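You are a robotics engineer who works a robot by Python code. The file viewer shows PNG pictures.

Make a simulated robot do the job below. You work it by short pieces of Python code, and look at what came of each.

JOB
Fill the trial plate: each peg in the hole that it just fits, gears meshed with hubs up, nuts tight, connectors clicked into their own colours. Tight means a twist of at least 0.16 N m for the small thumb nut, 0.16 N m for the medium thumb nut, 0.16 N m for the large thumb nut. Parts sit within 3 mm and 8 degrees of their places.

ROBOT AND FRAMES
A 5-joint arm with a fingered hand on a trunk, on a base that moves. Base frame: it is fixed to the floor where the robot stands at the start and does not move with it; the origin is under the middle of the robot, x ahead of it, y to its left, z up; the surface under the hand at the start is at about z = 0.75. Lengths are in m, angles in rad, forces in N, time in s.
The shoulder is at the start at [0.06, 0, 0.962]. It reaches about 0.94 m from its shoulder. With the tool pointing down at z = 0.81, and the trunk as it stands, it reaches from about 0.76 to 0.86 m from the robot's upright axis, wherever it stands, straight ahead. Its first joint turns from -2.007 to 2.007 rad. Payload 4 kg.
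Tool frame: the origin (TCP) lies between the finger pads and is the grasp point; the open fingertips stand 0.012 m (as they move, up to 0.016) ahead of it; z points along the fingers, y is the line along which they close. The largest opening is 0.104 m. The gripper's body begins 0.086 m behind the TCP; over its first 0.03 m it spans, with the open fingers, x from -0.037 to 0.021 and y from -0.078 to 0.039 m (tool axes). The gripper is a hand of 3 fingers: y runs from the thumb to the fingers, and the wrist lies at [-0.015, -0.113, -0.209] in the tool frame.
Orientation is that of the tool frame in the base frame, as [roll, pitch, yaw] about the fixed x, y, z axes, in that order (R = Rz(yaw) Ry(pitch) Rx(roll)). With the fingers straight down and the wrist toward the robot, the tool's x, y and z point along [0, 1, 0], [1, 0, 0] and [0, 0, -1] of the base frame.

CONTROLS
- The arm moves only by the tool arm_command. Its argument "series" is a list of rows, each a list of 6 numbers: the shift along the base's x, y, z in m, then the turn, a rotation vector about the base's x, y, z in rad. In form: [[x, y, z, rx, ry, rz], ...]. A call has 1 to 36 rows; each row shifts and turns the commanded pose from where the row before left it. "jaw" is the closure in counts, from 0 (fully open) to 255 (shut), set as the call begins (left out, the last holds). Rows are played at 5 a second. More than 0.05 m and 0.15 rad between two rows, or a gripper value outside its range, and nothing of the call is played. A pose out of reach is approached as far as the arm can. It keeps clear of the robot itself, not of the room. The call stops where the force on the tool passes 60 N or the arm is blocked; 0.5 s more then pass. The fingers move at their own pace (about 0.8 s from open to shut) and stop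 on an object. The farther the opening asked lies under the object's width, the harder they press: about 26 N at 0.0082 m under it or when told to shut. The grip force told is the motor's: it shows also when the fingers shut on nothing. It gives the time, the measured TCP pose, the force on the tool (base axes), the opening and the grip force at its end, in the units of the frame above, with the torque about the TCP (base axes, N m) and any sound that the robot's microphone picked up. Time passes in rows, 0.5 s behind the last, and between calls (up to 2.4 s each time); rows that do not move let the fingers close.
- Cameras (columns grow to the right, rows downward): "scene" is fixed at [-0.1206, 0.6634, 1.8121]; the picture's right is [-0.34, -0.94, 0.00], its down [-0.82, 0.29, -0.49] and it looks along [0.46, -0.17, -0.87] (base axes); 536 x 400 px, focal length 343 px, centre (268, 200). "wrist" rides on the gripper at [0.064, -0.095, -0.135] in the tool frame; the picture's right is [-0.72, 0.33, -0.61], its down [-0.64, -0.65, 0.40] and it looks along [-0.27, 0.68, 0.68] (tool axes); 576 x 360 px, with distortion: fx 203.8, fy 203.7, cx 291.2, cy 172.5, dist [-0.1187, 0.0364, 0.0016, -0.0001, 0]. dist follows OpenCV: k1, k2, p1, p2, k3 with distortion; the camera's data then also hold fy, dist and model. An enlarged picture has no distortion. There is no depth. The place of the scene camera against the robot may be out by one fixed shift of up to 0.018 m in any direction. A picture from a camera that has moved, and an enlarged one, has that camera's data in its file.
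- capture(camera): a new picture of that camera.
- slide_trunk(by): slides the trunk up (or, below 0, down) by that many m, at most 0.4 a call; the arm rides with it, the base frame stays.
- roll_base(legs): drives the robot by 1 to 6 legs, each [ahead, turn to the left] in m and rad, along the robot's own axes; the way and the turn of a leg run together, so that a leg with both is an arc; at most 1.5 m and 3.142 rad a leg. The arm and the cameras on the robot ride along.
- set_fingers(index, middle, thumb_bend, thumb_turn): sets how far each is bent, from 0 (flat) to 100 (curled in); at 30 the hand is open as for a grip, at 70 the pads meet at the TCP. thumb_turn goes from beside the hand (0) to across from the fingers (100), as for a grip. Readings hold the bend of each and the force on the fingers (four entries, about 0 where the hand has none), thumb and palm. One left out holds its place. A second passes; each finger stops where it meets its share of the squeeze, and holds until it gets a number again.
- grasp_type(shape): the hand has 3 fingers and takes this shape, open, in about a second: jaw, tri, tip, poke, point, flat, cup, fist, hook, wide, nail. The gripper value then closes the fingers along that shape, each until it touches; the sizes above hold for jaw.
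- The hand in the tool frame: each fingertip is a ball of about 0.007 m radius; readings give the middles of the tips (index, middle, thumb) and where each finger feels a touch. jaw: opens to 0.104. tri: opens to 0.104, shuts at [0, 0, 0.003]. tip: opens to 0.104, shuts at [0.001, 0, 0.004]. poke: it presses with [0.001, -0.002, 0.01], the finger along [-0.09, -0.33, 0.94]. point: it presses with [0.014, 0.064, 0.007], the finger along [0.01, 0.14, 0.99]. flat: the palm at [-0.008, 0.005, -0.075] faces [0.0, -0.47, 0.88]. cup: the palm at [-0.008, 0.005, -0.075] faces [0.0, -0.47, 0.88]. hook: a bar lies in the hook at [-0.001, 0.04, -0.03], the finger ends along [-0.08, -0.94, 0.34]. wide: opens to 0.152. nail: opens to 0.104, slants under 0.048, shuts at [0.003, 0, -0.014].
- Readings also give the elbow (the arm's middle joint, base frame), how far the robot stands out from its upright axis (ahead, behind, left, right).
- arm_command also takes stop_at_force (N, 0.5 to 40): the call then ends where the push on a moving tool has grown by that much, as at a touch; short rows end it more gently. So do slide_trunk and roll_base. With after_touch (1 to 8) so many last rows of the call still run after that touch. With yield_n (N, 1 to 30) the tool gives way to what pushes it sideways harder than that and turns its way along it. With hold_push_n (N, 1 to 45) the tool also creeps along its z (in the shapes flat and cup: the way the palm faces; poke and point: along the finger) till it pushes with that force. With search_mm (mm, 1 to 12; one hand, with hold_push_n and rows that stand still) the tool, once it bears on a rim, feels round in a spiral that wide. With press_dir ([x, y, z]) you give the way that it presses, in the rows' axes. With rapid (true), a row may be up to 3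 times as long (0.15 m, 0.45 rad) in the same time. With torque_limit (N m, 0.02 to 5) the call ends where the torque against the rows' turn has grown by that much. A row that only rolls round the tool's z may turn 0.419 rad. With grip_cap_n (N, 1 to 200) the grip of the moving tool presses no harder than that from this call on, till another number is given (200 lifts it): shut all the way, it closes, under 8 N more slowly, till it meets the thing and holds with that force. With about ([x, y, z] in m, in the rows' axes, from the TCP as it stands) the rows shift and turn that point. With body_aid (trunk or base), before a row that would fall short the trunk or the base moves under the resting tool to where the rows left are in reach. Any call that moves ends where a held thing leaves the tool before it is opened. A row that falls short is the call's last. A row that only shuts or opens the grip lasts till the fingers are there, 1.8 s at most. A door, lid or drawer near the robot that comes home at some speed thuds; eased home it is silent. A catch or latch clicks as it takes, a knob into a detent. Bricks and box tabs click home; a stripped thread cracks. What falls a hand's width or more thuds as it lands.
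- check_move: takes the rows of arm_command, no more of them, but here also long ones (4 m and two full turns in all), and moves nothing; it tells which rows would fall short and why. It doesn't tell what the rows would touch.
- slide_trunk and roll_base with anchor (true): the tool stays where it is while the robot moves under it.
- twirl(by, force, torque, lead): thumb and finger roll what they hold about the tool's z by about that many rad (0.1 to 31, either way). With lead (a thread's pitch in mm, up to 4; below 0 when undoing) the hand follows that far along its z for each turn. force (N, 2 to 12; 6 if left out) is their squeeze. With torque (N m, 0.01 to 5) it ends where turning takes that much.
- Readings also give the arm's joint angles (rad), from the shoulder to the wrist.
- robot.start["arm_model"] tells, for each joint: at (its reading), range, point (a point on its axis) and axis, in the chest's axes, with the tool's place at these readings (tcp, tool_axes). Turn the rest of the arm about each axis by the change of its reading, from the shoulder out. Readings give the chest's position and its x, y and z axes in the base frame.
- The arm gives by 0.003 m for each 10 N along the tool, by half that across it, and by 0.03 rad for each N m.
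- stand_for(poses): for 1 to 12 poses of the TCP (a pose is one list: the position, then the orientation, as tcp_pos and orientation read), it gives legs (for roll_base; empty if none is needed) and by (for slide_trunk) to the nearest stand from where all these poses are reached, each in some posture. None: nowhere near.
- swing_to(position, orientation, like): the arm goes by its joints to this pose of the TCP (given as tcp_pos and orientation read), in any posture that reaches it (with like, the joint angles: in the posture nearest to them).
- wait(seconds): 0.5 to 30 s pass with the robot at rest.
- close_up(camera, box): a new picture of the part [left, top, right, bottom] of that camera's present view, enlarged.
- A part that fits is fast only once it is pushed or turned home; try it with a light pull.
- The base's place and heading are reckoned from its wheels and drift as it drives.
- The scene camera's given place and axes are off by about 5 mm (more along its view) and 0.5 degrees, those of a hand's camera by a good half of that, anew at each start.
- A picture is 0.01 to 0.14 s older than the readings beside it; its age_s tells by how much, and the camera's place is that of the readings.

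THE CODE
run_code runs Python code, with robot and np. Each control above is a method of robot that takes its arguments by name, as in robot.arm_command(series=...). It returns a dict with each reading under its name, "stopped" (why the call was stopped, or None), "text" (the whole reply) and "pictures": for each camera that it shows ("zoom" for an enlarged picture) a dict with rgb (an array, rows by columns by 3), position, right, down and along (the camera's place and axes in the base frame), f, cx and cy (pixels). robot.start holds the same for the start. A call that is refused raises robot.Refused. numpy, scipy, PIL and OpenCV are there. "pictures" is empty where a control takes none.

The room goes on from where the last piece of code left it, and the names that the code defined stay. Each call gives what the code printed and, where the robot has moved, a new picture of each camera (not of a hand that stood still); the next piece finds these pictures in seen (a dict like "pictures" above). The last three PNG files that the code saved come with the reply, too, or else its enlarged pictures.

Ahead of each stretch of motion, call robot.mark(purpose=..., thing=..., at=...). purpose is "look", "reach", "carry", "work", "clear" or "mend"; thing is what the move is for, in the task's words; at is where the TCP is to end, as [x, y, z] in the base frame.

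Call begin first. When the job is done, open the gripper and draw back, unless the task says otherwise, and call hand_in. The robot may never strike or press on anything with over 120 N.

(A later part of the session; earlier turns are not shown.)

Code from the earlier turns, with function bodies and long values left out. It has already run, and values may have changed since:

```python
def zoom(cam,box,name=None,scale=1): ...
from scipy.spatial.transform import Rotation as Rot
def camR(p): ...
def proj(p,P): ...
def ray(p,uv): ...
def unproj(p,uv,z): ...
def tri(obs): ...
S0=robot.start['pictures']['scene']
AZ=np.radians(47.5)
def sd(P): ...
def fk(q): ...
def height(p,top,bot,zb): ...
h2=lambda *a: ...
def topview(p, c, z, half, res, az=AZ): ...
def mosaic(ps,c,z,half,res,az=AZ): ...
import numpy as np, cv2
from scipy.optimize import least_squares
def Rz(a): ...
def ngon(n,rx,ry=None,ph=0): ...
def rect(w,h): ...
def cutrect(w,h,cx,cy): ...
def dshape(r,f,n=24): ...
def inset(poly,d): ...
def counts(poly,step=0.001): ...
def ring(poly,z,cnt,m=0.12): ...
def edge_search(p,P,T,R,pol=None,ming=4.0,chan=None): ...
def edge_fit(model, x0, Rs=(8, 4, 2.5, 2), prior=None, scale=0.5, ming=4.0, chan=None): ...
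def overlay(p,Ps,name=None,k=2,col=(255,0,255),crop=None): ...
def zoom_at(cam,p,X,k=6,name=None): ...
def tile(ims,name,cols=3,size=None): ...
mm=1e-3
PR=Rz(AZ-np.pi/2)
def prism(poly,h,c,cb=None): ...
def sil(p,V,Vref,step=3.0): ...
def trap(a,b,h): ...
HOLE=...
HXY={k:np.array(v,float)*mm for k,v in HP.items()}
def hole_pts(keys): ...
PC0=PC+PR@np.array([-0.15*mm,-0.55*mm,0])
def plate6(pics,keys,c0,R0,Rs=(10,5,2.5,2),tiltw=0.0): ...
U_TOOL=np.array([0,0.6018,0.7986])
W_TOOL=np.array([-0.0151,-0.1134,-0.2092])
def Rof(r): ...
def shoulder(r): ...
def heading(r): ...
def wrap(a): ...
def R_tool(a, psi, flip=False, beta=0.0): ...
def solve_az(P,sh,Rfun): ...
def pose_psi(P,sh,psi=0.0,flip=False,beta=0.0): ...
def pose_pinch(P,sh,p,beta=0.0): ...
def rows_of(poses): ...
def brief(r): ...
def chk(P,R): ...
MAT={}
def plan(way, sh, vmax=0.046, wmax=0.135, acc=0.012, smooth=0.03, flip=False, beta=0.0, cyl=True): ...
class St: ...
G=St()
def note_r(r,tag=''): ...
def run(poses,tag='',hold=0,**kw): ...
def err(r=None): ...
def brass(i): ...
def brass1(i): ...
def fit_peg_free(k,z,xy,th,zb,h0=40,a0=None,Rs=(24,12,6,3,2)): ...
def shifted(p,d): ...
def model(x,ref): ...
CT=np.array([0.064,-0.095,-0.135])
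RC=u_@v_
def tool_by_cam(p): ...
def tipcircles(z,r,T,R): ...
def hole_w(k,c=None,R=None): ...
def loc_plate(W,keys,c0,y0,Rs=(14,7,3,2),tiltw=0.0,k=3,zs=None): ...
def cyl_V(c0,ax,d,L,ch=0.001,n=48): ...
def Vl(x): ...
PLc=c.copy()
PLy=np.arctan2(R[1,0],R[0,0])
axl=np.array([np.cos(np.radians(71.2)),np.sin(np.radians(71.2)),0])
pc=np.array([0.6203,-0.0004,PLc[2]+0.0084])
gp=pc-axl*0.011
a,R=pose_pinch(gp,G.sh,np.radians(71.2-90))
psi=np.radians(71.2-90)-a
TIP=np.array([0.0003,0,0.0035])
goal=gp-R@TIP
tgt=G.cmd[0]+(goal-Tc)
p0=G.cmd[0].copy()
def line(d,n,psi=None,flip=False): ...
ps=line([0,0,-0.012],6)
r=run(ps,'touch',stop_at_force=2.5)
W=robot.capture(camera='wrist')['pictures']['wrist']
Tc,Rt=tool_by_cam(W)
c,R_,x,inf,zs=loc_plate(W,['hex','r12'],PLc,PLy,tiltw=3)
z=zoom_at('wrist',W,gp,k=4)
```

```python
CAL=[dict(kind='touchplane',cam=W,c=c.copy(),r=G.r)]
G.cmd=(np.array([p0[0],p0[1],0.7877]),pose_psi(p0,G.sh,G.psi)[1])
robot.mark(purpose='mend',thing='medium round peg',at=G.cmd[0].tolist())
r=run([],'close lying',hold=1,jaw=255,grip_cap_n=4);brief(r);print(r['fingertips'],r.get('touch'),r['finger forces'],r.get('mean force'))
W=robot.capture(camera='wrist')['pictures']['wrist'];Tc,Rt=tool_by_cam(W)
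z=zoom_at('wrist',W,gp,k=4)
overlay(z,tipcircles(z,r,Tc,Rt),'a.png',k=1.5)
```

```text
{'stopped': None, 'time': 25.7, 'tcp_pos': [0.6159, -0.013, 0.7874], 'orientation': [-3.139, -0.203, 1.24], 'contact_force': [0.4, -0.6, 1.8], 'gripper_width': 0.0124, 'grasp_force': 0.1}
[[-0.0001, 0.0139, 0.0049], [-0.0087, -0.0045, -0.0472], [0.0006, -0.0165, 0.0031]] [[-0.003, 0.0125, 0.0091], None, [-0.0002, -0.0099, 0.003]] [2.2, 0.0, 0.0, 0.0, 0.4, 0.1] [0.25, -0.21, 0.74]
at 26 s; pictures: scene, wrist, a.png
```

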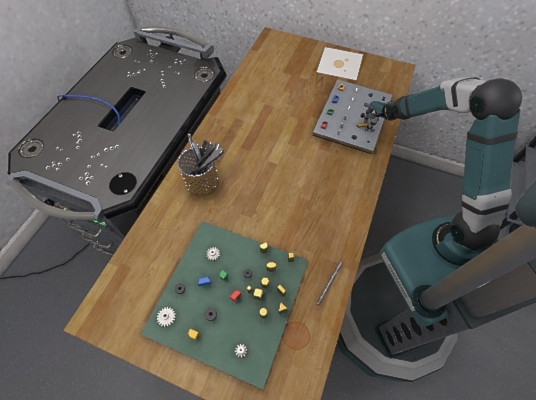

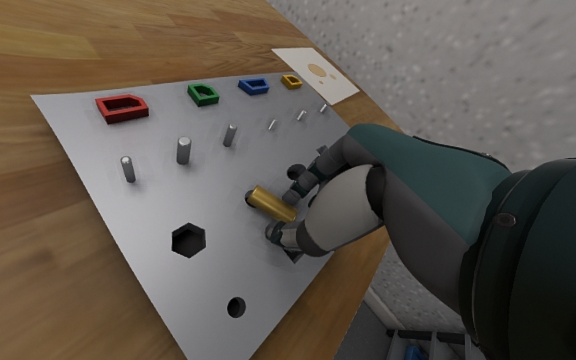

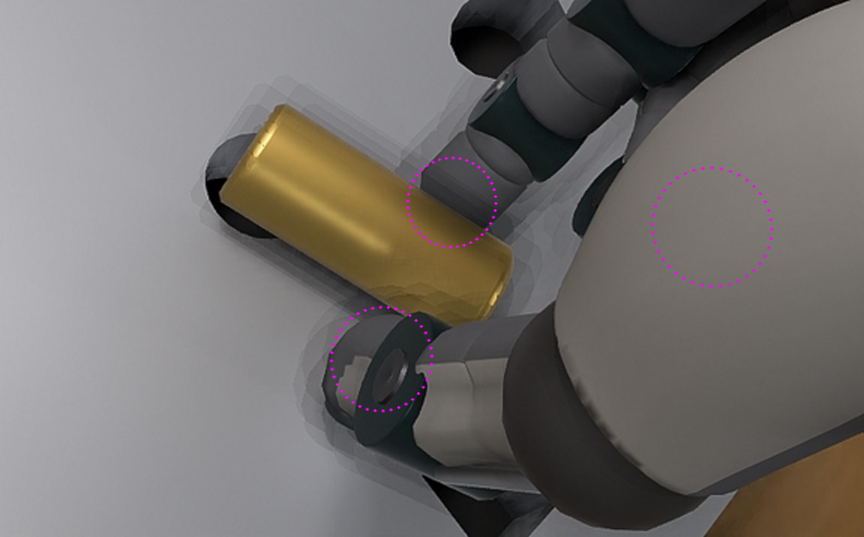

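```python
def grip(r): print('w',r['gripper_width'],'F',r['grasp_force'],'tips',(np.array(r['fingertips'])*1000).round(1).tolist(),'touch',[None if t is None else (np.array(t)*1000).round(1).tolist() for t in (r.get('touch') or [])],'ff',r['finger forces'],'f',r.get('mean force',r['contact_force']),'tq',r['ft_torque'])
r=note_r(robot.wait(seconds=0.5));brief(r);grip(r)
W=robot.capture(camera='wrist')['pictures']['wrist'];Tc,Rt=tool_by_cam(W)
z=zoom_at('wrist',W,gp,k=4)
overlay(z,tipcircles(z,r,Tc,Rt),'a.png',k=1.5)
```

```text
{'stopped': None, 'time': 26.2, 'tcp_pos': [0.6156, -0.0129, 0.7871], 'orientation': [-3.139, -0.202, 1.24], 'contact_force': [-0.9, 0.4, 1.6], 'gripper_width': 0.0109, 'grasp_force': 4.0}
w 0.0109 F 4.0 tips [[0.3, 11.5, 3.7], [-9.2, -4.1, -48.6], [-0.5, -16.1, 3.8]] touch [[1.0, 6.8, 5.6], None, [-0.7, -11.7, 5.2]] ff [4.7, 0.0, 0.0, 0.0, 5.3, 0.1] f [0.29, 0.33, 1.13] tq [0.0, 0.01, 0.02]
at 26 s; pictures: scene, wrist, a.png
```

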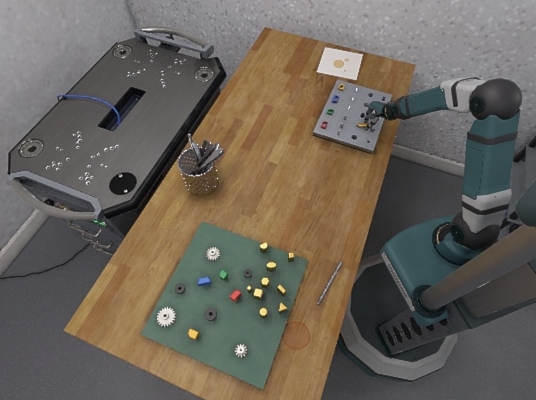

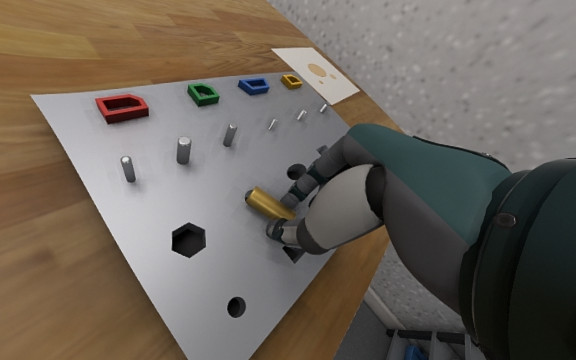

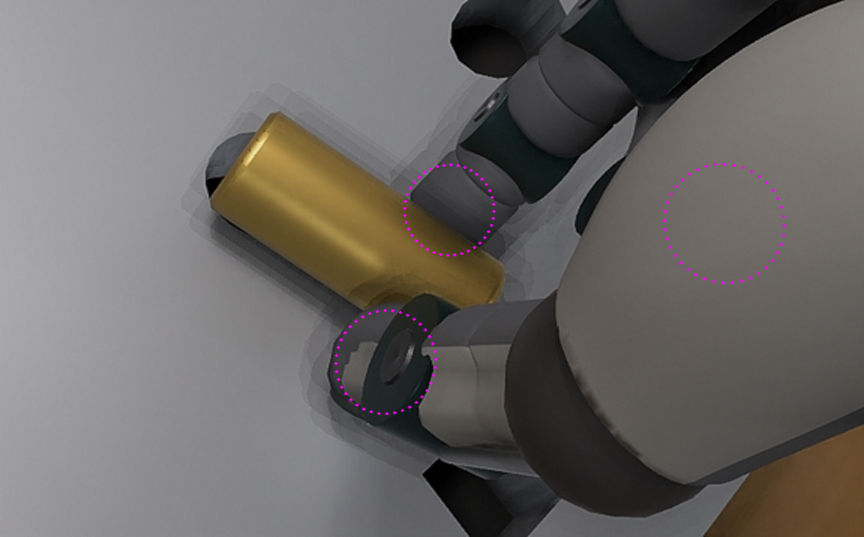

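```python
robot.mark(purpose='mend',thing='medium round peg',at=(G.cmd[0]+[0,0,0.012]).tolist())
r=run(line([0,0,0.012],4),'lift');brief(r);grip(r)
ims=[]
for i in range(2):
    cc=robot.capture(camera='wrist');W=cc['pictures']['wrist'];Tc,Rt=tool_by_cam(W)
    z=zoom_at('wrist',W,gp+[0,0,0.008],k=4);ims.append(z['rgb'])
    if i==0: r=note_r(robot.wait(seconds=1.5));grip(r)
tile(ims,'a.png',2)
```

```text
{'stopped': None, 'time': 27.5, 'tcp_pos': [0.6166, -0.0129, 0.7992], 'orientation': [-3.139, -0.202, 1.24], 'contact_force': [-0.3, -0.4, -1.8], 'gripper_width': 0.0106, 'grasp_force': 4.0}
w 0.0106 F 4.0 tips [[0.3, 11.5, 3.7], [-9.1, -3.7, -54.4], [-0.1, -17.4, 2.3]] touch [[1.1, 6.1, 4.4], None, [-0.9, -10.8, 2.6]] ff [4.5, 0.1, 0.0, 0.0, 4.4, 0.0] f [-0.3, -0.4, -1.8] tq [-0.05, 0.0, 0.0]
w 0.0092 F 4.2 tips [[0.3, 11.5, 3.7], [-9.1, -3.7, -54.4], [1.0, -15.6, 2.6]] touch [[1.4, 6.1, 5.0], None, [1.2, -9.7, 2.8]] ff [4.6, 0.0, 0.0, 0.0, 4.7, 0.0] f [0.02, -0.15, -0.61] tq [-0.02, 0.0, -0.03]
at 29 s; pictures: scene, wrist, a.png
```

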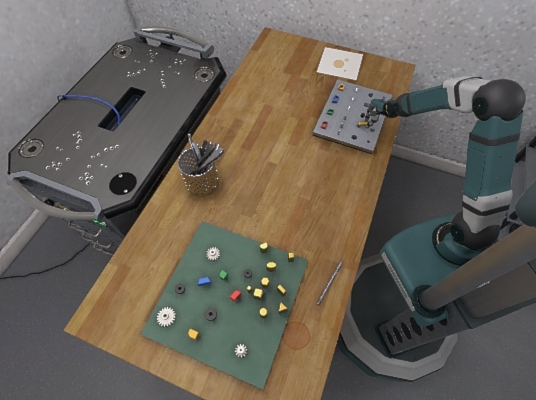

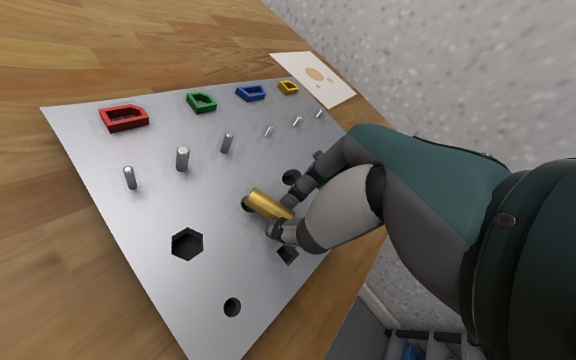

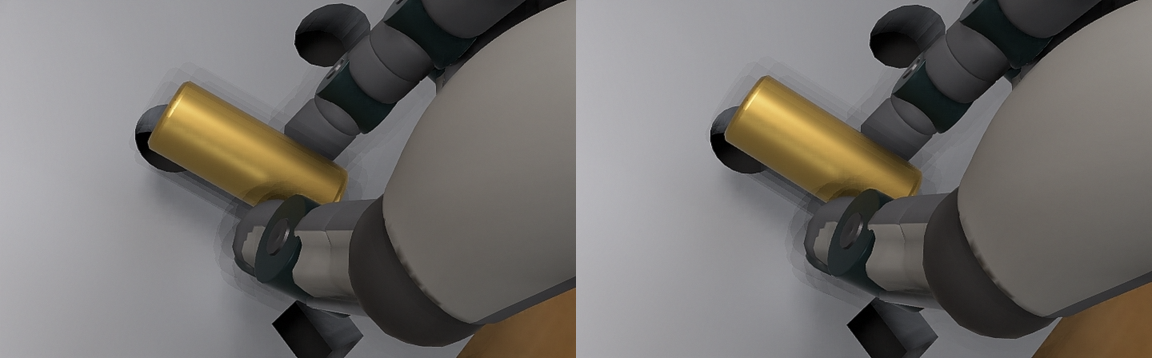

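```python
def to_tool(p):
    T,R=tool_by_cam(p);q=dict(p)
    q['position']=CT+HE_d;Rr=Rot.from_rotvec(HE_r).as_matrix()
    q['right'],q['down'],q['along']=RC@Rr.T
    return q
HE_d=np.zeros(3);HE_r=np.zeros(3)
def fit_cyl(zt,c0,ax0,d,L,Rs=(12,6,3,2),wpos=(0.05,0.05,0.05),chan=None):
    def pose(x): return c0+x[:3]*mm,Rot.from_rotvec(np.radians(x[3])*e1+np.radians(x[4])*e2).apply(ax0)
    e1=np.cross(ax0,[0,1.,0]);e1/=np.linalg.norm(e1);e2=np.cross(ax0,e1)
    V0=prism(ngon(48,d/2),L,0.001)-[0,0,L/2];B=np.c_[e1,e2,ax0]
    def V(x): return c0+x[:3]*mm+V0@(Rot.from_rotvec(np.radians(x[3])*e1+np.radians(x[4])*e2).as_matrix()@B).T
    x,inf=edge_fit(lambda x,ref:[(zt,*sil(zt,V(x),V(ref),4),None)],np.zeros(5),Rs=Rs,prior=lambda y:np.r_[y[:3]*np.array(wpos),y[3:]*0.02],chan=chan)
    return pose(x),inf,sil(zt,V(x),V(x),4)[0]
z=zoom_at('wrist',W,gp+[0,0.008,0.008],k=6);zt=to_tool(z)
ax0=Rt.T@axl
(cc,ax),inf,P=fit_cyl(zt,np.array([0,-0.003,0.001])+ax0*0.011,ax0,0.0166,0.0415,Rs=(25,12,6,3,2))
print(cc/mm,ax,Rt@ax,inf);overlay(zt,[P],'a.png',k=1.5)
```

```text
[12.2481 -4.0356  3.0881] [0.9612 0.0453 0.2719] [ 0.366   0.9274 -0.0767] {'n': 133, 'of': 179, 'inl': 129, 'med': 0.07480581619557275, 'sd': array([0.0715, 0.1465, 0.2305, 0.4322, 0.6798])}
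at 29 s; pictures: a.png
```

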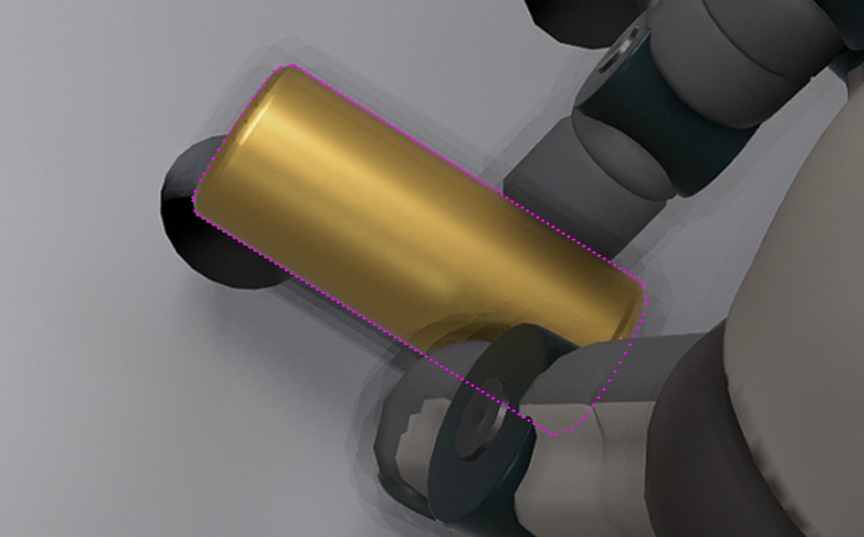

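```python
HE_d=np.array([-1.5,2.3,3.3])*mm
def fix(p):
    if p.get('fixed'): return p
    T,R=tool_by_cam(p);q=dict(p);q['position']=T+R@(CT+HE_d);q['right'],q['down'],q['along']=RC@Rot.from_rotvec(HE_r).as_matrix().T@R.T;q['fixed']=True;q['T']=T;q['R']=R
    return q
def R_vert(a,v):
    # tool orientation with the tool-frame direction v pointing down and the roll axis in the arm's plane, leaning outward
    v=v/np.linalg.norm(v);e=U_TOOL-(U_TOOL@v)*v;e/=np.linalg.norm(e)
    A=np.c_[v,e,np.cross(v,e)];dn=np.array([0,0,-1.]);o=np.array([np.cos(a),np.sin(a),0])
    return np.c_[dn,o,np.cross(dn,o)]@A.T
cc_t=cc+HE_d;end_t=cc_t+ax*0.02075;print('end in tool',end_t/mm)
PLc=np.array([0.6970+0.0023,-0.0010-0.0015,0.7775-0.0033])
h=hole_w('r16')
for psi in np.radians([47,49,50,51]):
    a,R=pose_psi(h,G.sh,psi);T=h+[0,0,0.008]-R@end_t
    print(round(np.degrees(psi)),'peg tilt',np.degrees(np.arccos(-(R@ax)[2])).round(1),(R@ax).round(3),'T',T,'cam',sd(T+R@CT)[0],'wrist',sd(T+R@W_TOOL)[0],'knuckle',sd(T+R@[0,0.045,-0.04])[0])
print(sd(h),sd(PLc+Rz(PLy)@np.array([-0.0946,0.025,0.032])))
psi=np.radians(50);a,R=pose_psi(h,G.sh,psi);T=h+[0,0,0.012]-R@end_t
Tc,Rt=tool_by_cam(W);off=G.cmd[0]-Tc;print(off)
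p0=G.cmd[0];tgt=T+off
ps=plan([(p0,G.psi),(np.r_[p0[:2],0.822],G.psi+0.1),(tgt+[0,0,0.006],psi-0.1),(tgt,psi)],G.sh,smooth=0.02,acc=0.006,wmax=0.11)
print(len(ps),min((p+R@end_t)[2] for p,R in ps)-0.0083-PLc[2])
print(robot.check_move(series=rows_of([G.cmd]+ps))['text'])
```

```text
end in tool [30.694  -0.796  12.0308]
47 peg tilt 20.4 [-0.24   0.254 -0.937] T [0.6362 0.0078 0.8141] cam [0.3229 0.332  0.8419] wrist [0.3106 0.3128 0.9495] knuckle [0.4288 0.4785 0.8377]
49 peg tilt 14.3 [-0.167  0.182 -0.969] T [0.6336 0.0102 0.8148] cam [0.3213 0.3264 0.8266] wrist [0.2983 0.3056 0.9322] knuckle [0.4213 0.4769 0.8347]
50 peg tilt 10.6 [-0.118  0.141 -0.983] T [0.6318 0.0115 0.8151] cam [0.3208 0.3235 0.8169] wrist [0.2914 0.3015 0.9206] knuckle [0.4171 0.4758 0.8326]
51 peg tilt 6.2 [-0.056  0.093 -0.994] T [0.6297 0.0131 0.8152] cam [0.3207 0.3205 0.805 ] wrist [0.2835 0.2968 0.9058] knuckle [0.4124 0.4745 0.8298]
[[0.4555 0.4342 0.7742]] [[0.4225 0.4951 0.8062]]
[ 0.0019 -0.0013  0.001 ]
24 0.004741399035606442
every row is in reach
fingertips at the last pose, as now bent (base frame): [[0.642, 0.017, 0.817], [0.595, 0.034, 0.852], [0.625, -0.004, 0.818]]
at 29 s; pictures: scene, wrist
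```

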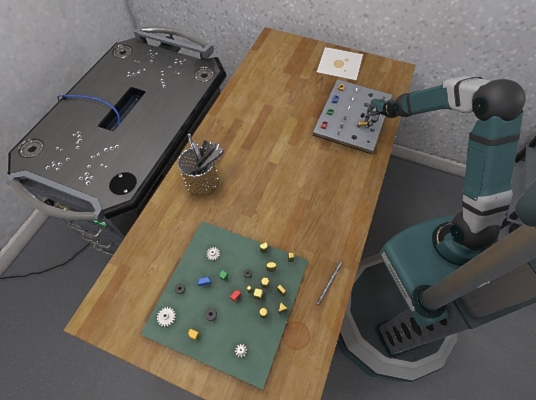

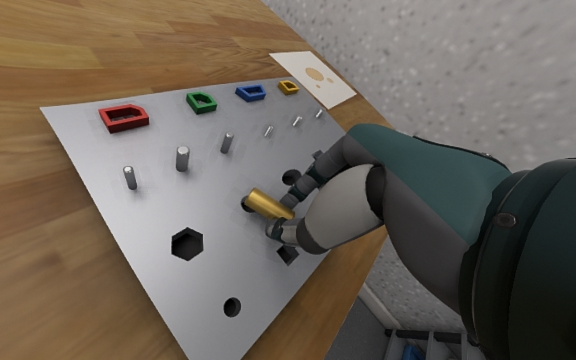

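```python
psi=np.radians(51);a,R=pose_psi(h,G.sh,psi);T=h+[0,0,0.010]-R@end_t
tgt=T+off
ps=plan([(p0,G.psi),(np.r_[p0[:2],0.822],G.psi+0.1),(tgt+[0,0,0.008],psi-0.1),(tgt,psi)],G.sh,smooth=0.02,acc=0.007,wmax=0.11)
robot.mark(purpose='mend',thing='medium round peg',at=tgt.tolist())
r=run(ps,'upright',jaw=255,grip_cap_n=5);G.psi=psi;brief(r);grip(r);print(err())
W=robot.capture(camera='wrist')['pictures']['wrist'];Tc,Rt=tool_by_cam(W)
z=zoom_at('wrist',W,Tc+Rt@[0.02,0,0.005],k=4);zt=to_tool(z)
(cc2,ax2),inf,P=fit_cyl(zt,cc_t,ax,0.0166,0.0415,Rs=(16,8,4,2))
print(cc2/mm,ax2,Rt@ax2,inf)
PP,TT=hole_pts(list(HOLE))
im1=overlay(fix(z),[Tc+P@Rt.T,PLc+PP@Rz(PLy).T],k=1.5)
S=robot.capture(camera='scene')['pictures']['scene'];zs_=zoom_at('scene',S,h+[-0.04,0,0.02],k=4)
tile([im1,zs_['rgb']],'a.png',2)
```

```text
{'stopped': None, 'time': 34.2, 'tcp_pos': [0.6304, 0.0117, 0.8181], 'orientation': [3.133, 1.194, 2.527], 'contact_force': [-1.1, 0.3, -1.5], 'gripper_width': 0.0091, 'grasp_force': 5.1}
w 0.0091 F 5.1 tips [[0.8, 11.3, 5.7], [-8.9, -1.6, -56.1], [1.0, -15.6, 2.6]] touch [[1.8, 7.5, 5.5], None, [1.5, -9.8, 3.1]] ff [5.0, 0.0, 0.0, 0.1, 5.2, 0.1] f [-1.1, 0.3, -1.5] tq [0.0, 0.0, -0.02]
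(array([-1.2041, -0.1064, -0.109 ]), array([ 0.217 , -0.005 , -0.0384]))
[10.9401 -1.136   6.6802] [0.9723 0.0272 0.232 ] [-0.0964  0.1034 -0.9899] {'n': 94, 'of': 118, 'inl': 89, 'med': 0.11230688148676267, 'sd': array([0.1613, 0.2755, 0.413 , 0.7211, 1.0892])}
at 34 s; pictures: scene, wrist, a.png
```

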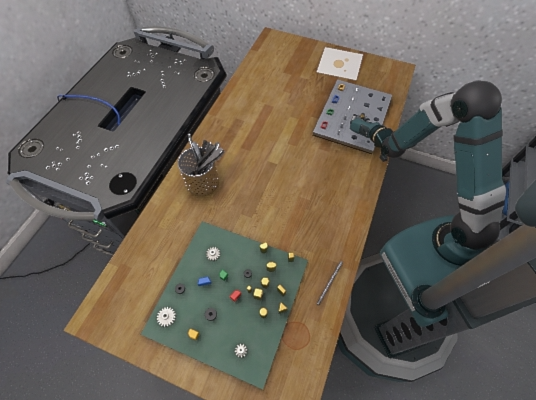

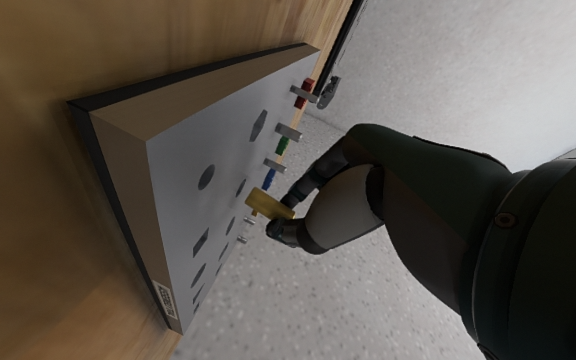

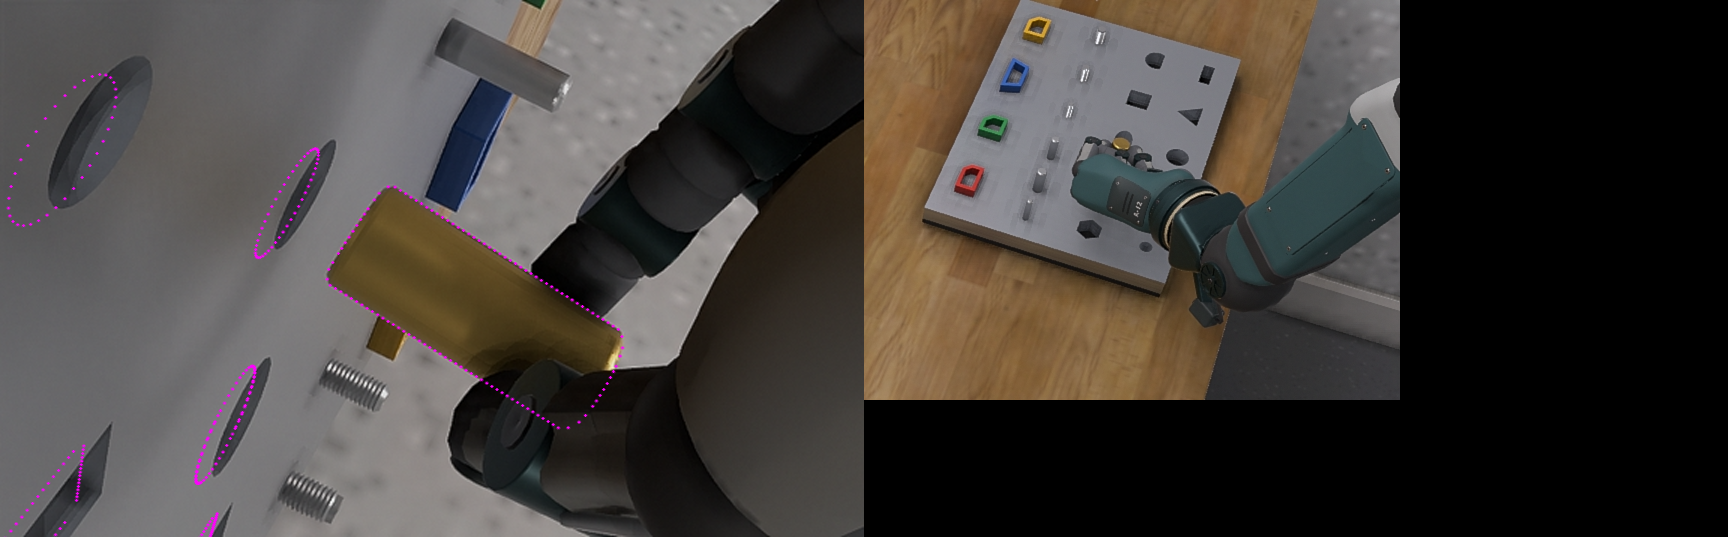

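```python
keys=['hex','r12','sq16','r16','r22','oval','tri']
zs=[fix(zoom_at('wrist',W,hole_w(k),k=kk)) for k,kk in(('hex',4),('r12',4),('r22',4))]
def cen_init(zs,keys,c0,y0,obs):
    def res(x): return np.concatenate([proj(z,c0+x*mm+Rz(y0)@np.r_[HXY[k],0])[0]-np.array(uv) for z,k,uv in obs]+[x*0.1])
    return c0+least_squares(res,np.zeros(3)).x*mm
c0=cen_init(zs,keys,PLc,PLy,[(fix(z),'hex',(100/1.5,132/1.5)),(fix(z),'r16',(303/1.5,195/1.5)),(fix(z),'oval',(242/1.5,416/1.5)),(fix(W),'r12',(206.5,177.5))]);print(c0-PLc)
(c,R_),x,inf=plate6(zs,keys,c0,Rz(PLy),Rs=(8,4,2,2),tiltw=0.5);print(c,x,inf)
PP,TT=hole_pts(keys)
tile([overlay(q,[c+PP@R_.T],k=1) for q in zs],'a.png',3)
CAL.append(dict(kind='plate',cam=W,c=c.copy(),R=R_.copy(),r=G.r,HE=HE_d.copy()))
end=Tc+Rt@(cc2+ax2*0.02075);hh=hole_w('r16',c,R_);print('end-hole',(end-hh)/mm)
```

```text
[ 0.2114 -0.0348 -0.0566]
[ 0.7736 -0.0169  0.7515] [-137.1702   20.3595   33.891    -0.9247    1.1999  -20.2302] {'n': 56, 'of': 1293, 'inl': 47, 'med': 0.43367126887456847, 'sd': array([1.053 , 3.6496, 2.072 , 0.5747, 1.574 , 3.138 ])}
end-hole [-83.3662  -8.1927  32.1677]
at 34 s; pictures: a.png
```

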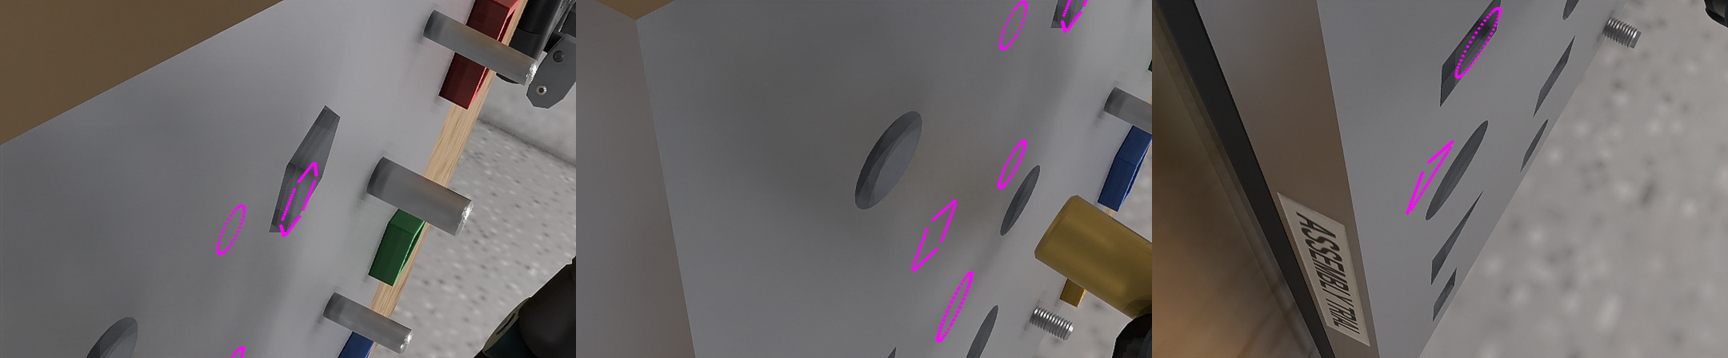

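```python
CAL.pop()
c0=cen_init(zs,keys,PLc,PLy,[(fix(z),'r12',(100/1.5,132/1.5)),(fix(z),'r16',(303/1.5,195/1.5)),(fix(z),'oval',(242/1.5,416/1.5)),(zs[0],'hex',(305,170))]);print(c0-PLc)
(c,R_),x,inf=plate6(zs,keys,c0,Rz(PLy),Rs=(8,4,2,2),tiltw=0.5);print(c,x,inf)
PP,TT=hole_pts(keys)
tile([overlay(q,[c+PP@R_.T],k=1) for q in zs],'a.png',3)
CAL.append(dict(kind='plate',cam=W,c=c.copy(),R=R_.copy(),r=G.r,HE=HE_d.copy()))
end=Tc+Rt@(cc2+ax2*0.02075);hh=hole_w('r16',c,R_);print('end-hole',(end-hh)/mm,(hh-h)/mm,Rt.T@(hh-h)/mm)
```

```text
[0.0003 0.0023 0.0014]
[ 0.7001 -0.0003  0.7759] [ 0.5134 -0.1005  0.3311 -0.2376 -0.0898 -0.0723] {'n': 447, 'of': 1293, 'inl': 411, 'med': 0.13055531888963146, 'sd': array([0.1012, 0.0632, 0.0367, 0.0193, 0.0232, 0.0381])}
end-hole [-0.4694 -1.5282  8.8326] [0.8663 2.2492 1.5441] [-1.2226  2.3445 -1.0963]
at 34 s; pictures: a.png
```

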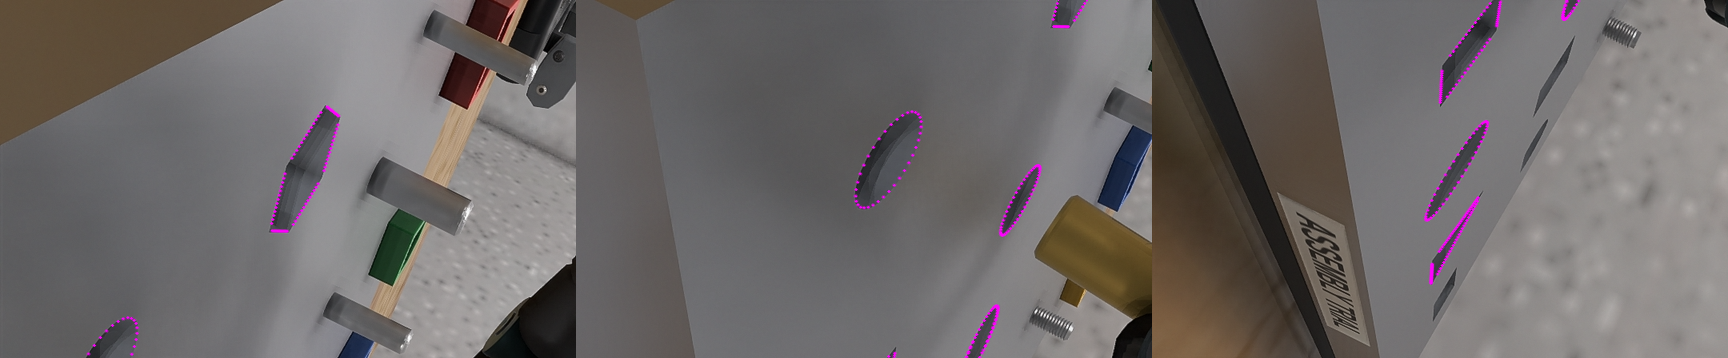

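```python
def seq(ds,ns,psi=None):
    out=[];p=G.cmd[0].copy();psi=G.psi if psi is None else psi
    for d,n in zip(ds,ns):
        for t in range(n):
            p=p+np.array(d)/n;out.append((p,pose_psi(p,G.sh,psi)[1]))
    return out
def run(poses,tag='',hold=0,**kw):
    rows=rows_of([G.cmd]+list(poses))+[[0]*6]*hold
    c0=G.cmd;r0=G.r
    r=robot.arm_command(series=rows,**kw);note_r(r,tag)
    if r['stopped'] or any(k in kw for k in('hold_push_n','yield_n','search_mm')):
        p=np.array(r['tcp_pos'])
        if r['stopped'] and "on the row's line" in r['stopped'] and len(poses):
            L=[c0]+list(poses);best=None
            for A,B in zip(L[:-1],L[1:]):
                v=B[0]-A[0];t=np.clip((p-A[0])@v/(v@v+1e-12),0,1);q=A[0]+t*v;e=np.linalg.norm(q-p)
                if best is None or e<best[0]: best=(e,q,B[1])
            G.cmd=best[1:]
        elif r['stopped']: G.cmd=(p,Rof(r))
        else: G.cmd=(p,poses[-1][1] if len(poses) else c0[1])
    elif len(poses): G.cmd=poses[-1]
    return r
d=hh-end
robot.mark(purpose='mend',thing='medium round peg',at=(G.cmd[0]+d-[0,0,0.004]).tolist())
p0=G.cmd[0].copy()
r=run(seq([[d[0],d[1],-0.003],[0,0,d[2]+0.003-0.0045]],[2,6]),'enter',stop_at_force=3);brief(r);grip(r);print((G.cmd[0]-p0)/mm)
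W=robot.capture(camera='wrist')['pictures']['wrist'];Tc,Rt=tool_by_cam(W)
z=zoom_at('wrist',W,Tc+Rt@[0.02,0,0.005],k=4,name='a.png')
```

```text
{'stopped': "stopped in row 8: the force on the tool changed by as much as was asked; the commanded pose now lies on the row's line, as far along as the tool got", 'time': 36.2, 'tcp_pos': [0.6301, 0.0133, 0.8104], 'orientation': [3.125, 1.197, 2.522], 'contact_force': [-0.3, 0.1, 1.1], 'gripper_width': 0.009, 'grasp_force': 4.8}
w 0.009 F 4.8 tips [[0.8, 11.3, 5.7], [-8.9, -1.6, -56.1], [0.1, -15.8, 3.9]] touch [[0.5, 7.1, 5.1], None, [0.2, -10.2, 2.9]] ff [5.3, 0.1, 0.1, 0.0, 5.1, 0.0] f [-0.3, 0.1, 1.1] tq [0.01, -0.04, -0.01]
[ 0.4694  1.5282 -7.809 ]
at 36 s; pictures: scene, wrist, a.png
```

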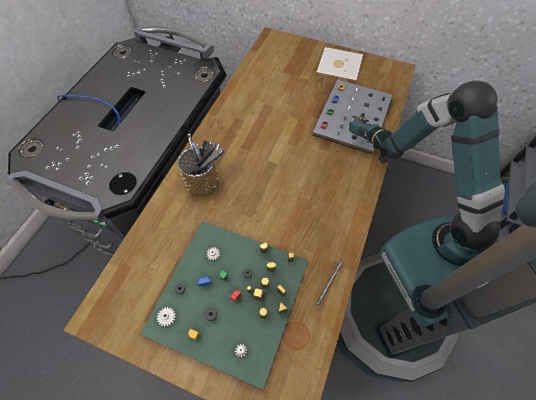

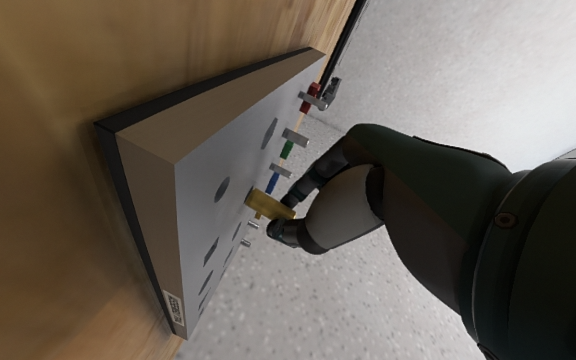

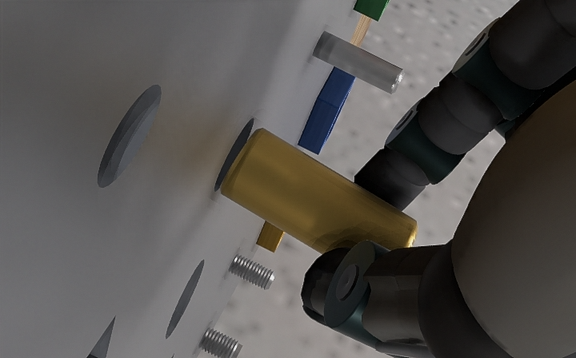

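```python
zs=[fix(zoom_at('wrist',W,hole_w(k),k=kk)) for k,kk in(('hex',4),('r12',4),('r22',4))]
(c,R_),x,inf=plate6(zs,['hex','r12','sq16','r22','oval','tri'],c,R_,Rs=(10,5,2,2),tiltw=0.5);print(c,x,inf['inl'],inf['n'])
CAL.append(dict(kind='plate',cam=W,c=c.copy(),R=R_.copy(),r=G.r,HE=HE_d.copy()))
z=zoom_at('wrist',W,Tc+Rt@[0.015,0,0.005],k=6);zt=to_tool(z)
(cc2,ax2),inf,P=fit_cyl(zt,cc2,ax2,0.0166,0.0415,Rs=(10,5,2))
print(cc2/mm,ax2,Rt@ax2,inf)
end=Tc+Rt@(cc2+ax2*0.02075);hh=hole_w('r16',c,R_);print('end-hole',(end-hh)/mm)
vd=hh-fix(W)['position'];print(vd/np.linalg.norm(vd))
PP,TT=hole_pts(['r16'])
overlay(fix(z),[Tc+P@Rt.T,c+PP@R_.T],'a.png',k=2)
```

```text
[ 0.7004 -0.0006  0.7767] [ 0.2781 -0.2413  0.7431  0.0156 -0.0464  0.0351] 375 406
[11.6994 -1.6014  6.3763] [0.958  0.0348 0.2847] [-0.0438  0.0794 -0.9959] {'n': 126, 'of': 180, 'inl': 119, 'med': 0.08311194279132443, 'sd': array([0.1226, 0.1447, 0.2173, 0.8346, 1.2836])}
end-hole [ 0.277  -0.2574 -0.3584]
[ 0.9909 -0.0388 -0.1292]
at 36 s; pictures: a.png
```

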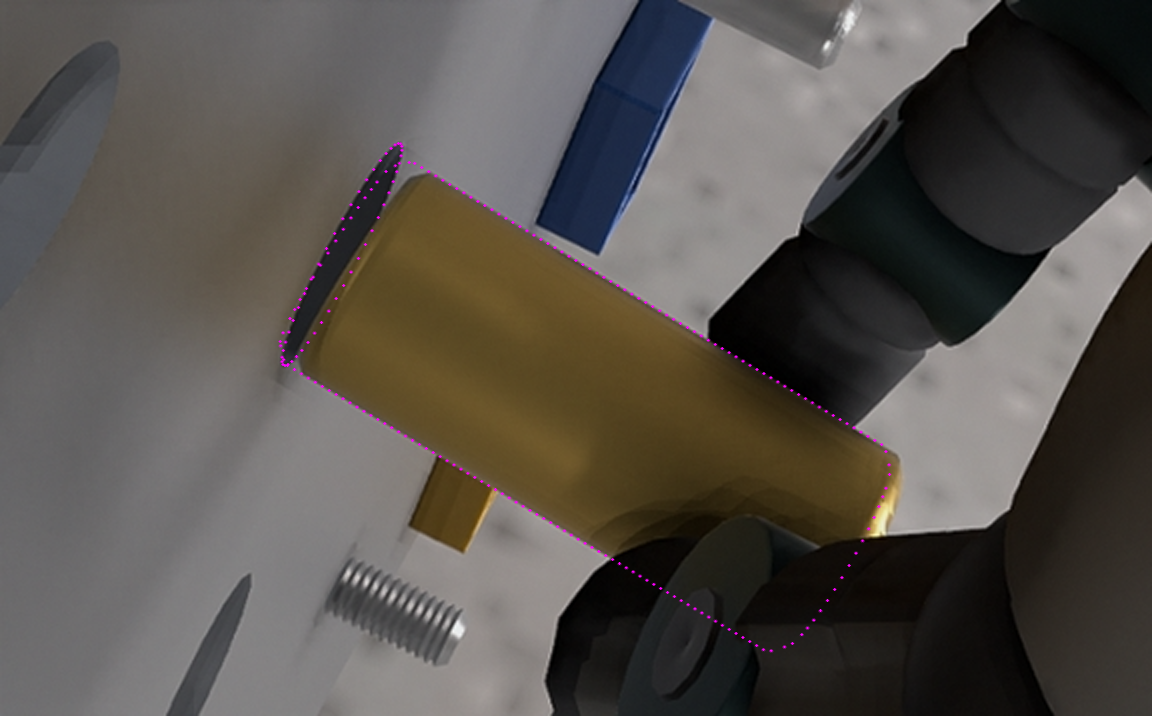

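```python
r=note_r(robot.wait(seconds=1));grip(r)
W=robot.capture(camera='wrist')['pictures']['wrist'];Tc,Rt=tool_by_cam(W)
zs=[fix(zoom_at('wrist',W,hole_w(k),k=kk)) for k,kk in(('hex',4),('r12',4),('r22',4))]
(c,R_),x,inf=plate6(zs,['hex','r12','sq16','r22','oval','tri'],c,R_,Rs=(10,5,2,2),tiltw=0.5);print(c,x,inf['inl'],inf['n'])
z=zoom_at('wrist',W,Tc+Rt@[0.015,0,0.005],k=6);zt=to_tool(z)
def rb(i): return (i[...,0]-i[...,2])*1.0
(cc2,ax2),inf,P=fit_cyl(zt,cc_t,ax,0.0166,0.0415,Rs=(10,5,2),chan=rb)
print(cc2/mm,ax2,Rt@ax2,inf)
end=Tc+Rt@(cc2+ax2*0.02075);hh=hole_w('r16',c,R_);print('end-hole',(end-hh)/mm)
overlay(fix(z),[Tc+P@Rt.T,c+PP@R_.T],'a.png',k=2)
S=robot.capture(camera='scene')['pictures']['scene'];zs_=zoom_at('scene',S,h+[-0.0,0,0.02],k=6,name='b.png')
```

```text
w 0.009 F 5.1 tips [[0.8, 11.3, 5.7], [-8.9, -1.6, -56.1], [0.1, -15.8, 3.9]] touch [[1.2, 6.7, 5.5], None, [-0.2, -9.9, 3.2]] ff [5.3, 0.1, 0.0, 0.1, 5.2, 0.0] f [-0.16, -0.02, 1.39] tq [0.0, 0.0, 0.01]
[ 0.7003 -0.0005  0.7767] [-0.093   0.0312  0.0663 -0.0006 -0.0073  0.0003] 375 405
[ 9.7259 -0.5076  7.7217] [0.9536 0.0455 0.2975] [-0.0268  0.0805 -0.9964] {'n': 141, 'of': 179, 'inl': 125, 'med': 0.18554739177738638, 'sd': array([0.0812, 0.1424, 0.2125, 0.4568, 0.6935])}
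end-hole [ 2.8592 -0.5063  1.0082]
at 37 s; pictures: scene, wrist, a.png, b.png
```

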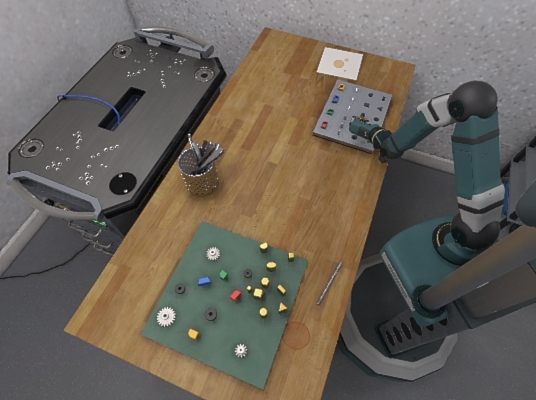

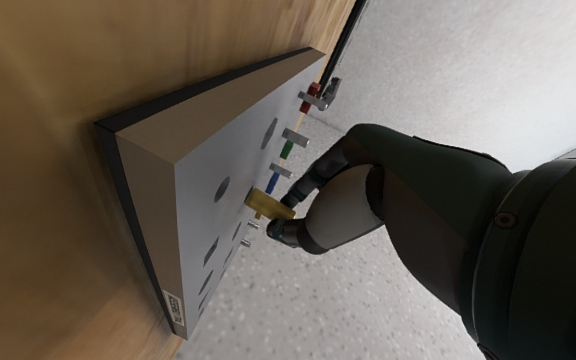

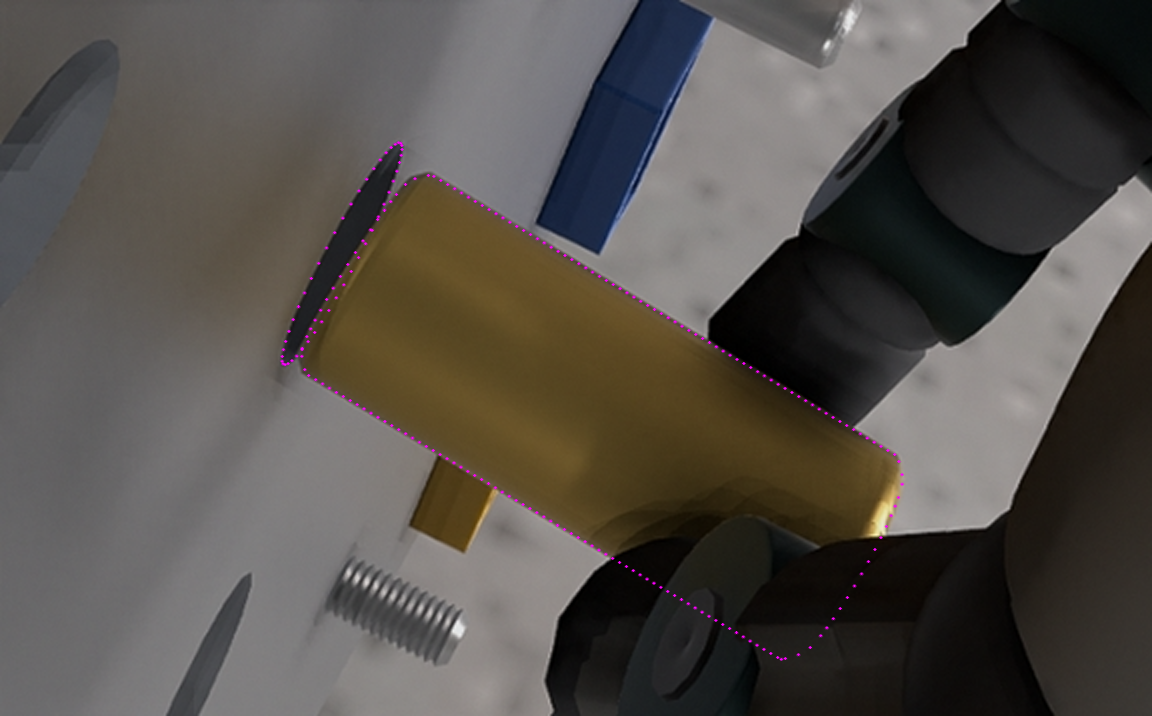

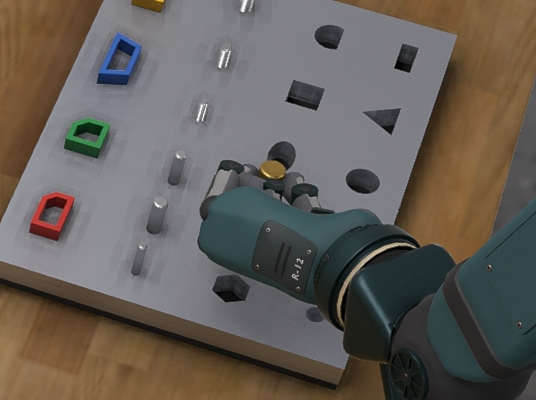

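```python
(cs,Rs2),x,inf=plate6([zs_],['sq22','D','rect','tri','r22'],PC0,PR,Rs=(4,2,2),tiltw=20);print(cs,x,inf['inl'],inf['n'])
SCN=(cs.copy(),Rs2.copy())
X=unproj(zs_,[[272.5,170]],cs[2]+0.042)[0];cnt=counts(ngon(48,0.008))
def model(x,ref):
    P,T,_=ring(ngon(48,x[2]*mm/2),0,cnt);return [(zs_,P+[x[0]*mm,x[1]*mm,cs[2]+0.0418],T,None)]
xx,inf=edge_fit(model,[X[0]/mm,X[1]/mm,16],Rs=(3,2,2),chan=rb);print(xx,inf)
top_s=c+R_@Rs2.T@(np.r_[xx[:2]*mm,cs[2]+0.0425]-cs)
for dd,LL in((16.6,41.5),(16.9,42.0)):
    (c3,a3),inf,P=fit_cyl(zt,cc2,ax2,dd*mm,LL*mm,Rs=(4,2),chan=rb)
    print(dd,'top wrist-hole',(Tc+Rt@(c3-a3*LL*mm/2)-hh)/mm,'end',(Tc+Rt@(c3+a3*LL*mm/2)-hh)/mm,c3/mm,inf['inl'],inf['med'])
print('top scene-hole',(top_s-hh)/mm)
overlay(zs_,[model(xx,xx)[0][1]],'a.png',k=6,crop=80)
```

```text
[ 0.7003 -0.0011  0.7748] [-0.025  -0.1168 -0.1669  0.0011  0.0085 -0.0015] 357 357
[635.8943  10.5171  16.1568] {'n': 48, 'of': 48, 'inl': 48, 'med': 0.16912785215675025, 'sd': array([0.1889, 0.1733, 0.2555])}
16.6 top wrist-hole [ 3.967  -3.8485 42.3589] end [ 2.8486 -0.5055  1.0088] [ 9.7275 -0.5117  7.7163] 125 0.19285526746618975
16.9 top wrist-hole [ 6.6891 -4.004  42.55  ] end [ 5.9715 -0.6399  0.6911] [ 8.8946  1.0298 10.0607] 122 0.2551051093237444
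top scene-hole [ 5.5655 -3.5041 42.5182]
at 37 s; pictures: a.png
```

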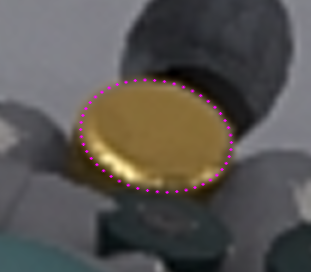

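```python
HE_d=np.array([-0.55,0.8,1.15])*mm
p0=G.cmd[0].copy()
robot.mark(purpose='mend',thing='medium round peg',at=(p0+[-0.005,0.003,-0.012]).tolist())
r=run(seq([[-0.001,0,0.0012],[-0.0035,0.0004,0],[0,0,-0.005],[-0.0006,0.002,-0.008]],[1,2,3,4]),'enter',stop_at_force=4);brief(r);grip(r);print((G.cmd[0]-p0)/mm)
W=robot.capture(camera='wrist')['pictures']['wrist'];Tc,Rt=tool_by_cam(W)
z=zoom_at('wrist',W,Tc+Rt@[0.02,0,0.005],k=4,name='a.png')
```

```text
{'stopped': None, 'time': 39.7, 'tcp_pos': [0.6272, 0.0153, 0.8], 'orientation': [3.125, 1.197, 2.524], 'contact_force': [-0.1, -0.7, -0.1], 'gripper_width': 0.0091, 'grasp_force': 4.9}
w 0.0091 F 4.9 tips [[0.8, 11.3, 5.7], [-8.9, -1.6, -56.1], [1.5, -16.6, 2.7]] touch [[0.9, 7.3, 5.0], None, [0.3, -9.8, 2.6]] ff [5.1, 0.0, 0.1, 0.1, 5.0, 0.0] f [-0.1, -0.7, -0.1] tq [-0.03, -0.03, 0.02]
[ -5.1   2.4 -11.8]
at 40 s; pictures: scene, wrist, a.png
```

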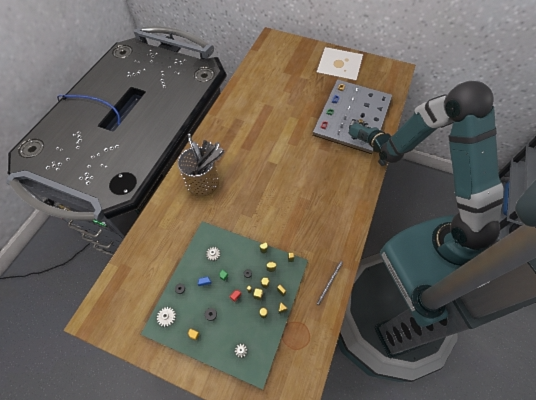

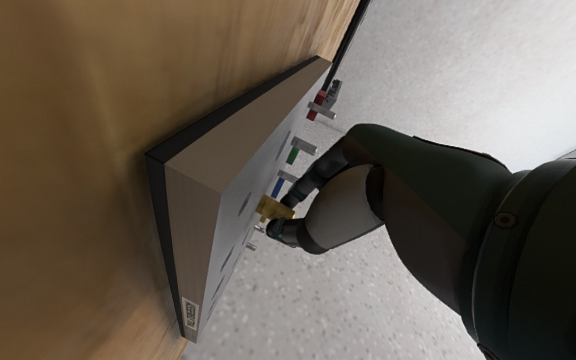

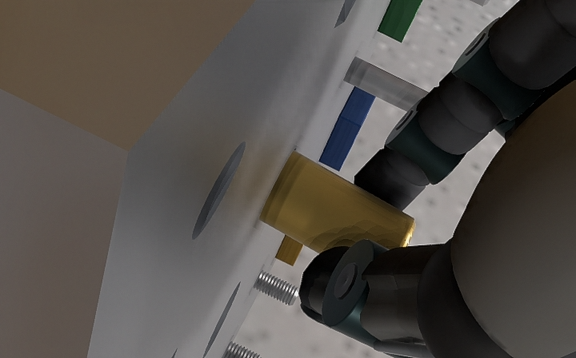

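```python
ZM=0.7632;HPEG=0.042
POS={}
for k,x in MAT.items():
    con=k in('red','green','yellow','blue');z0=0.782 if con else 0.792;z1=0.7639+(0.030 if con else 0.042)
    o=S0['position'];X=o+(np.r_[x[:2]*mm,z0]-o)*((z1-o[2])/(z0-o[2]))+np.array([-1.7,-3.2,0])*mm
    POS[k]=[X[:2].copy(),np.radians(x[2]+0.3)+AZ-np.pi/2]
    print(k,(X[:2]/mm).round(1),sd(X)[0,:2])
def jaw_for(w): return int(round(255*(1-w/0.104)))
def hover_pose(k,psi,zc):
    X=np.r_[POS[k][0],zc];a,R=pose_psi(X,G.sh,psi);T=X-R@TIP;a,R=pose_psi(T,G.sh,psi);return X-R@TIP
TIP=np.array([0.0003,-0.0015,0.0037])
p0=G.cmd[0].copy();tgt=hover_pose('r22',0,ZM+HPEG+0.018)
ps=plan([(p0,G.psi),(p0+[0,0,0.035],G.psi),(p0+[-0.01,0.06,0.065],np.radians(42)),(np.r_[tgt[:2],0.865],0),(tgt,0)],G.sh,smooth=0.05,acc=0.01)
print(len(ps))
robot.mark(purpose='clear',thing='medium round peg',at=ps[3][0].tolist())
r=run([G.cmd]*3+ps[:4],'release',jaw=jaw_for(0.031),grip_cap_n=200);brief(r)
G.rest=ps[4:]
```

```text
hex [157.1 569.7] [-0.269   0.5262]
r16 [ -5.8 642.3] [-0.4382  0.4696]
oval [198.  535.3] [-0.2156  0.5284]
sq22 [132.  600.7] [-0.3085  0.532 ]
D [266.5 536.2] [-0.1658  0.5753]
r12 [154.1 621. ] [-0.3059  0.562 ]
sq16 [206.5 466.2] [-0.1627  0.4832]
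r22 [ 75.5 603.9] [-0.3523  0.4962]
tri [ 68.7 548.2] [-0.3197  0.4506]
rect [118.8 531.4] [-0.2714  0.4721]
red [152.3 664.5] [-0.3367  0.5928]
green [223.3 682.6] [-0.2966  0.6541]
yellow [ 87.4 808.9] [-0.4821  0.6554]
blue [224.7 741.4] [-0.3352  0.6985]
27
{'stopped': None, 'time': 42.4, 'tcp_pos': [0.6241, 0.0365, 0.8434], 'orientation': [3.141, 0.99, 2.518], 'contact_force': [-0.1, 0.2, 0.5], 'gripper_width': 0.0296, 'grasp_force': 0.0}
at 42 s; pictures: scene, wrist
```

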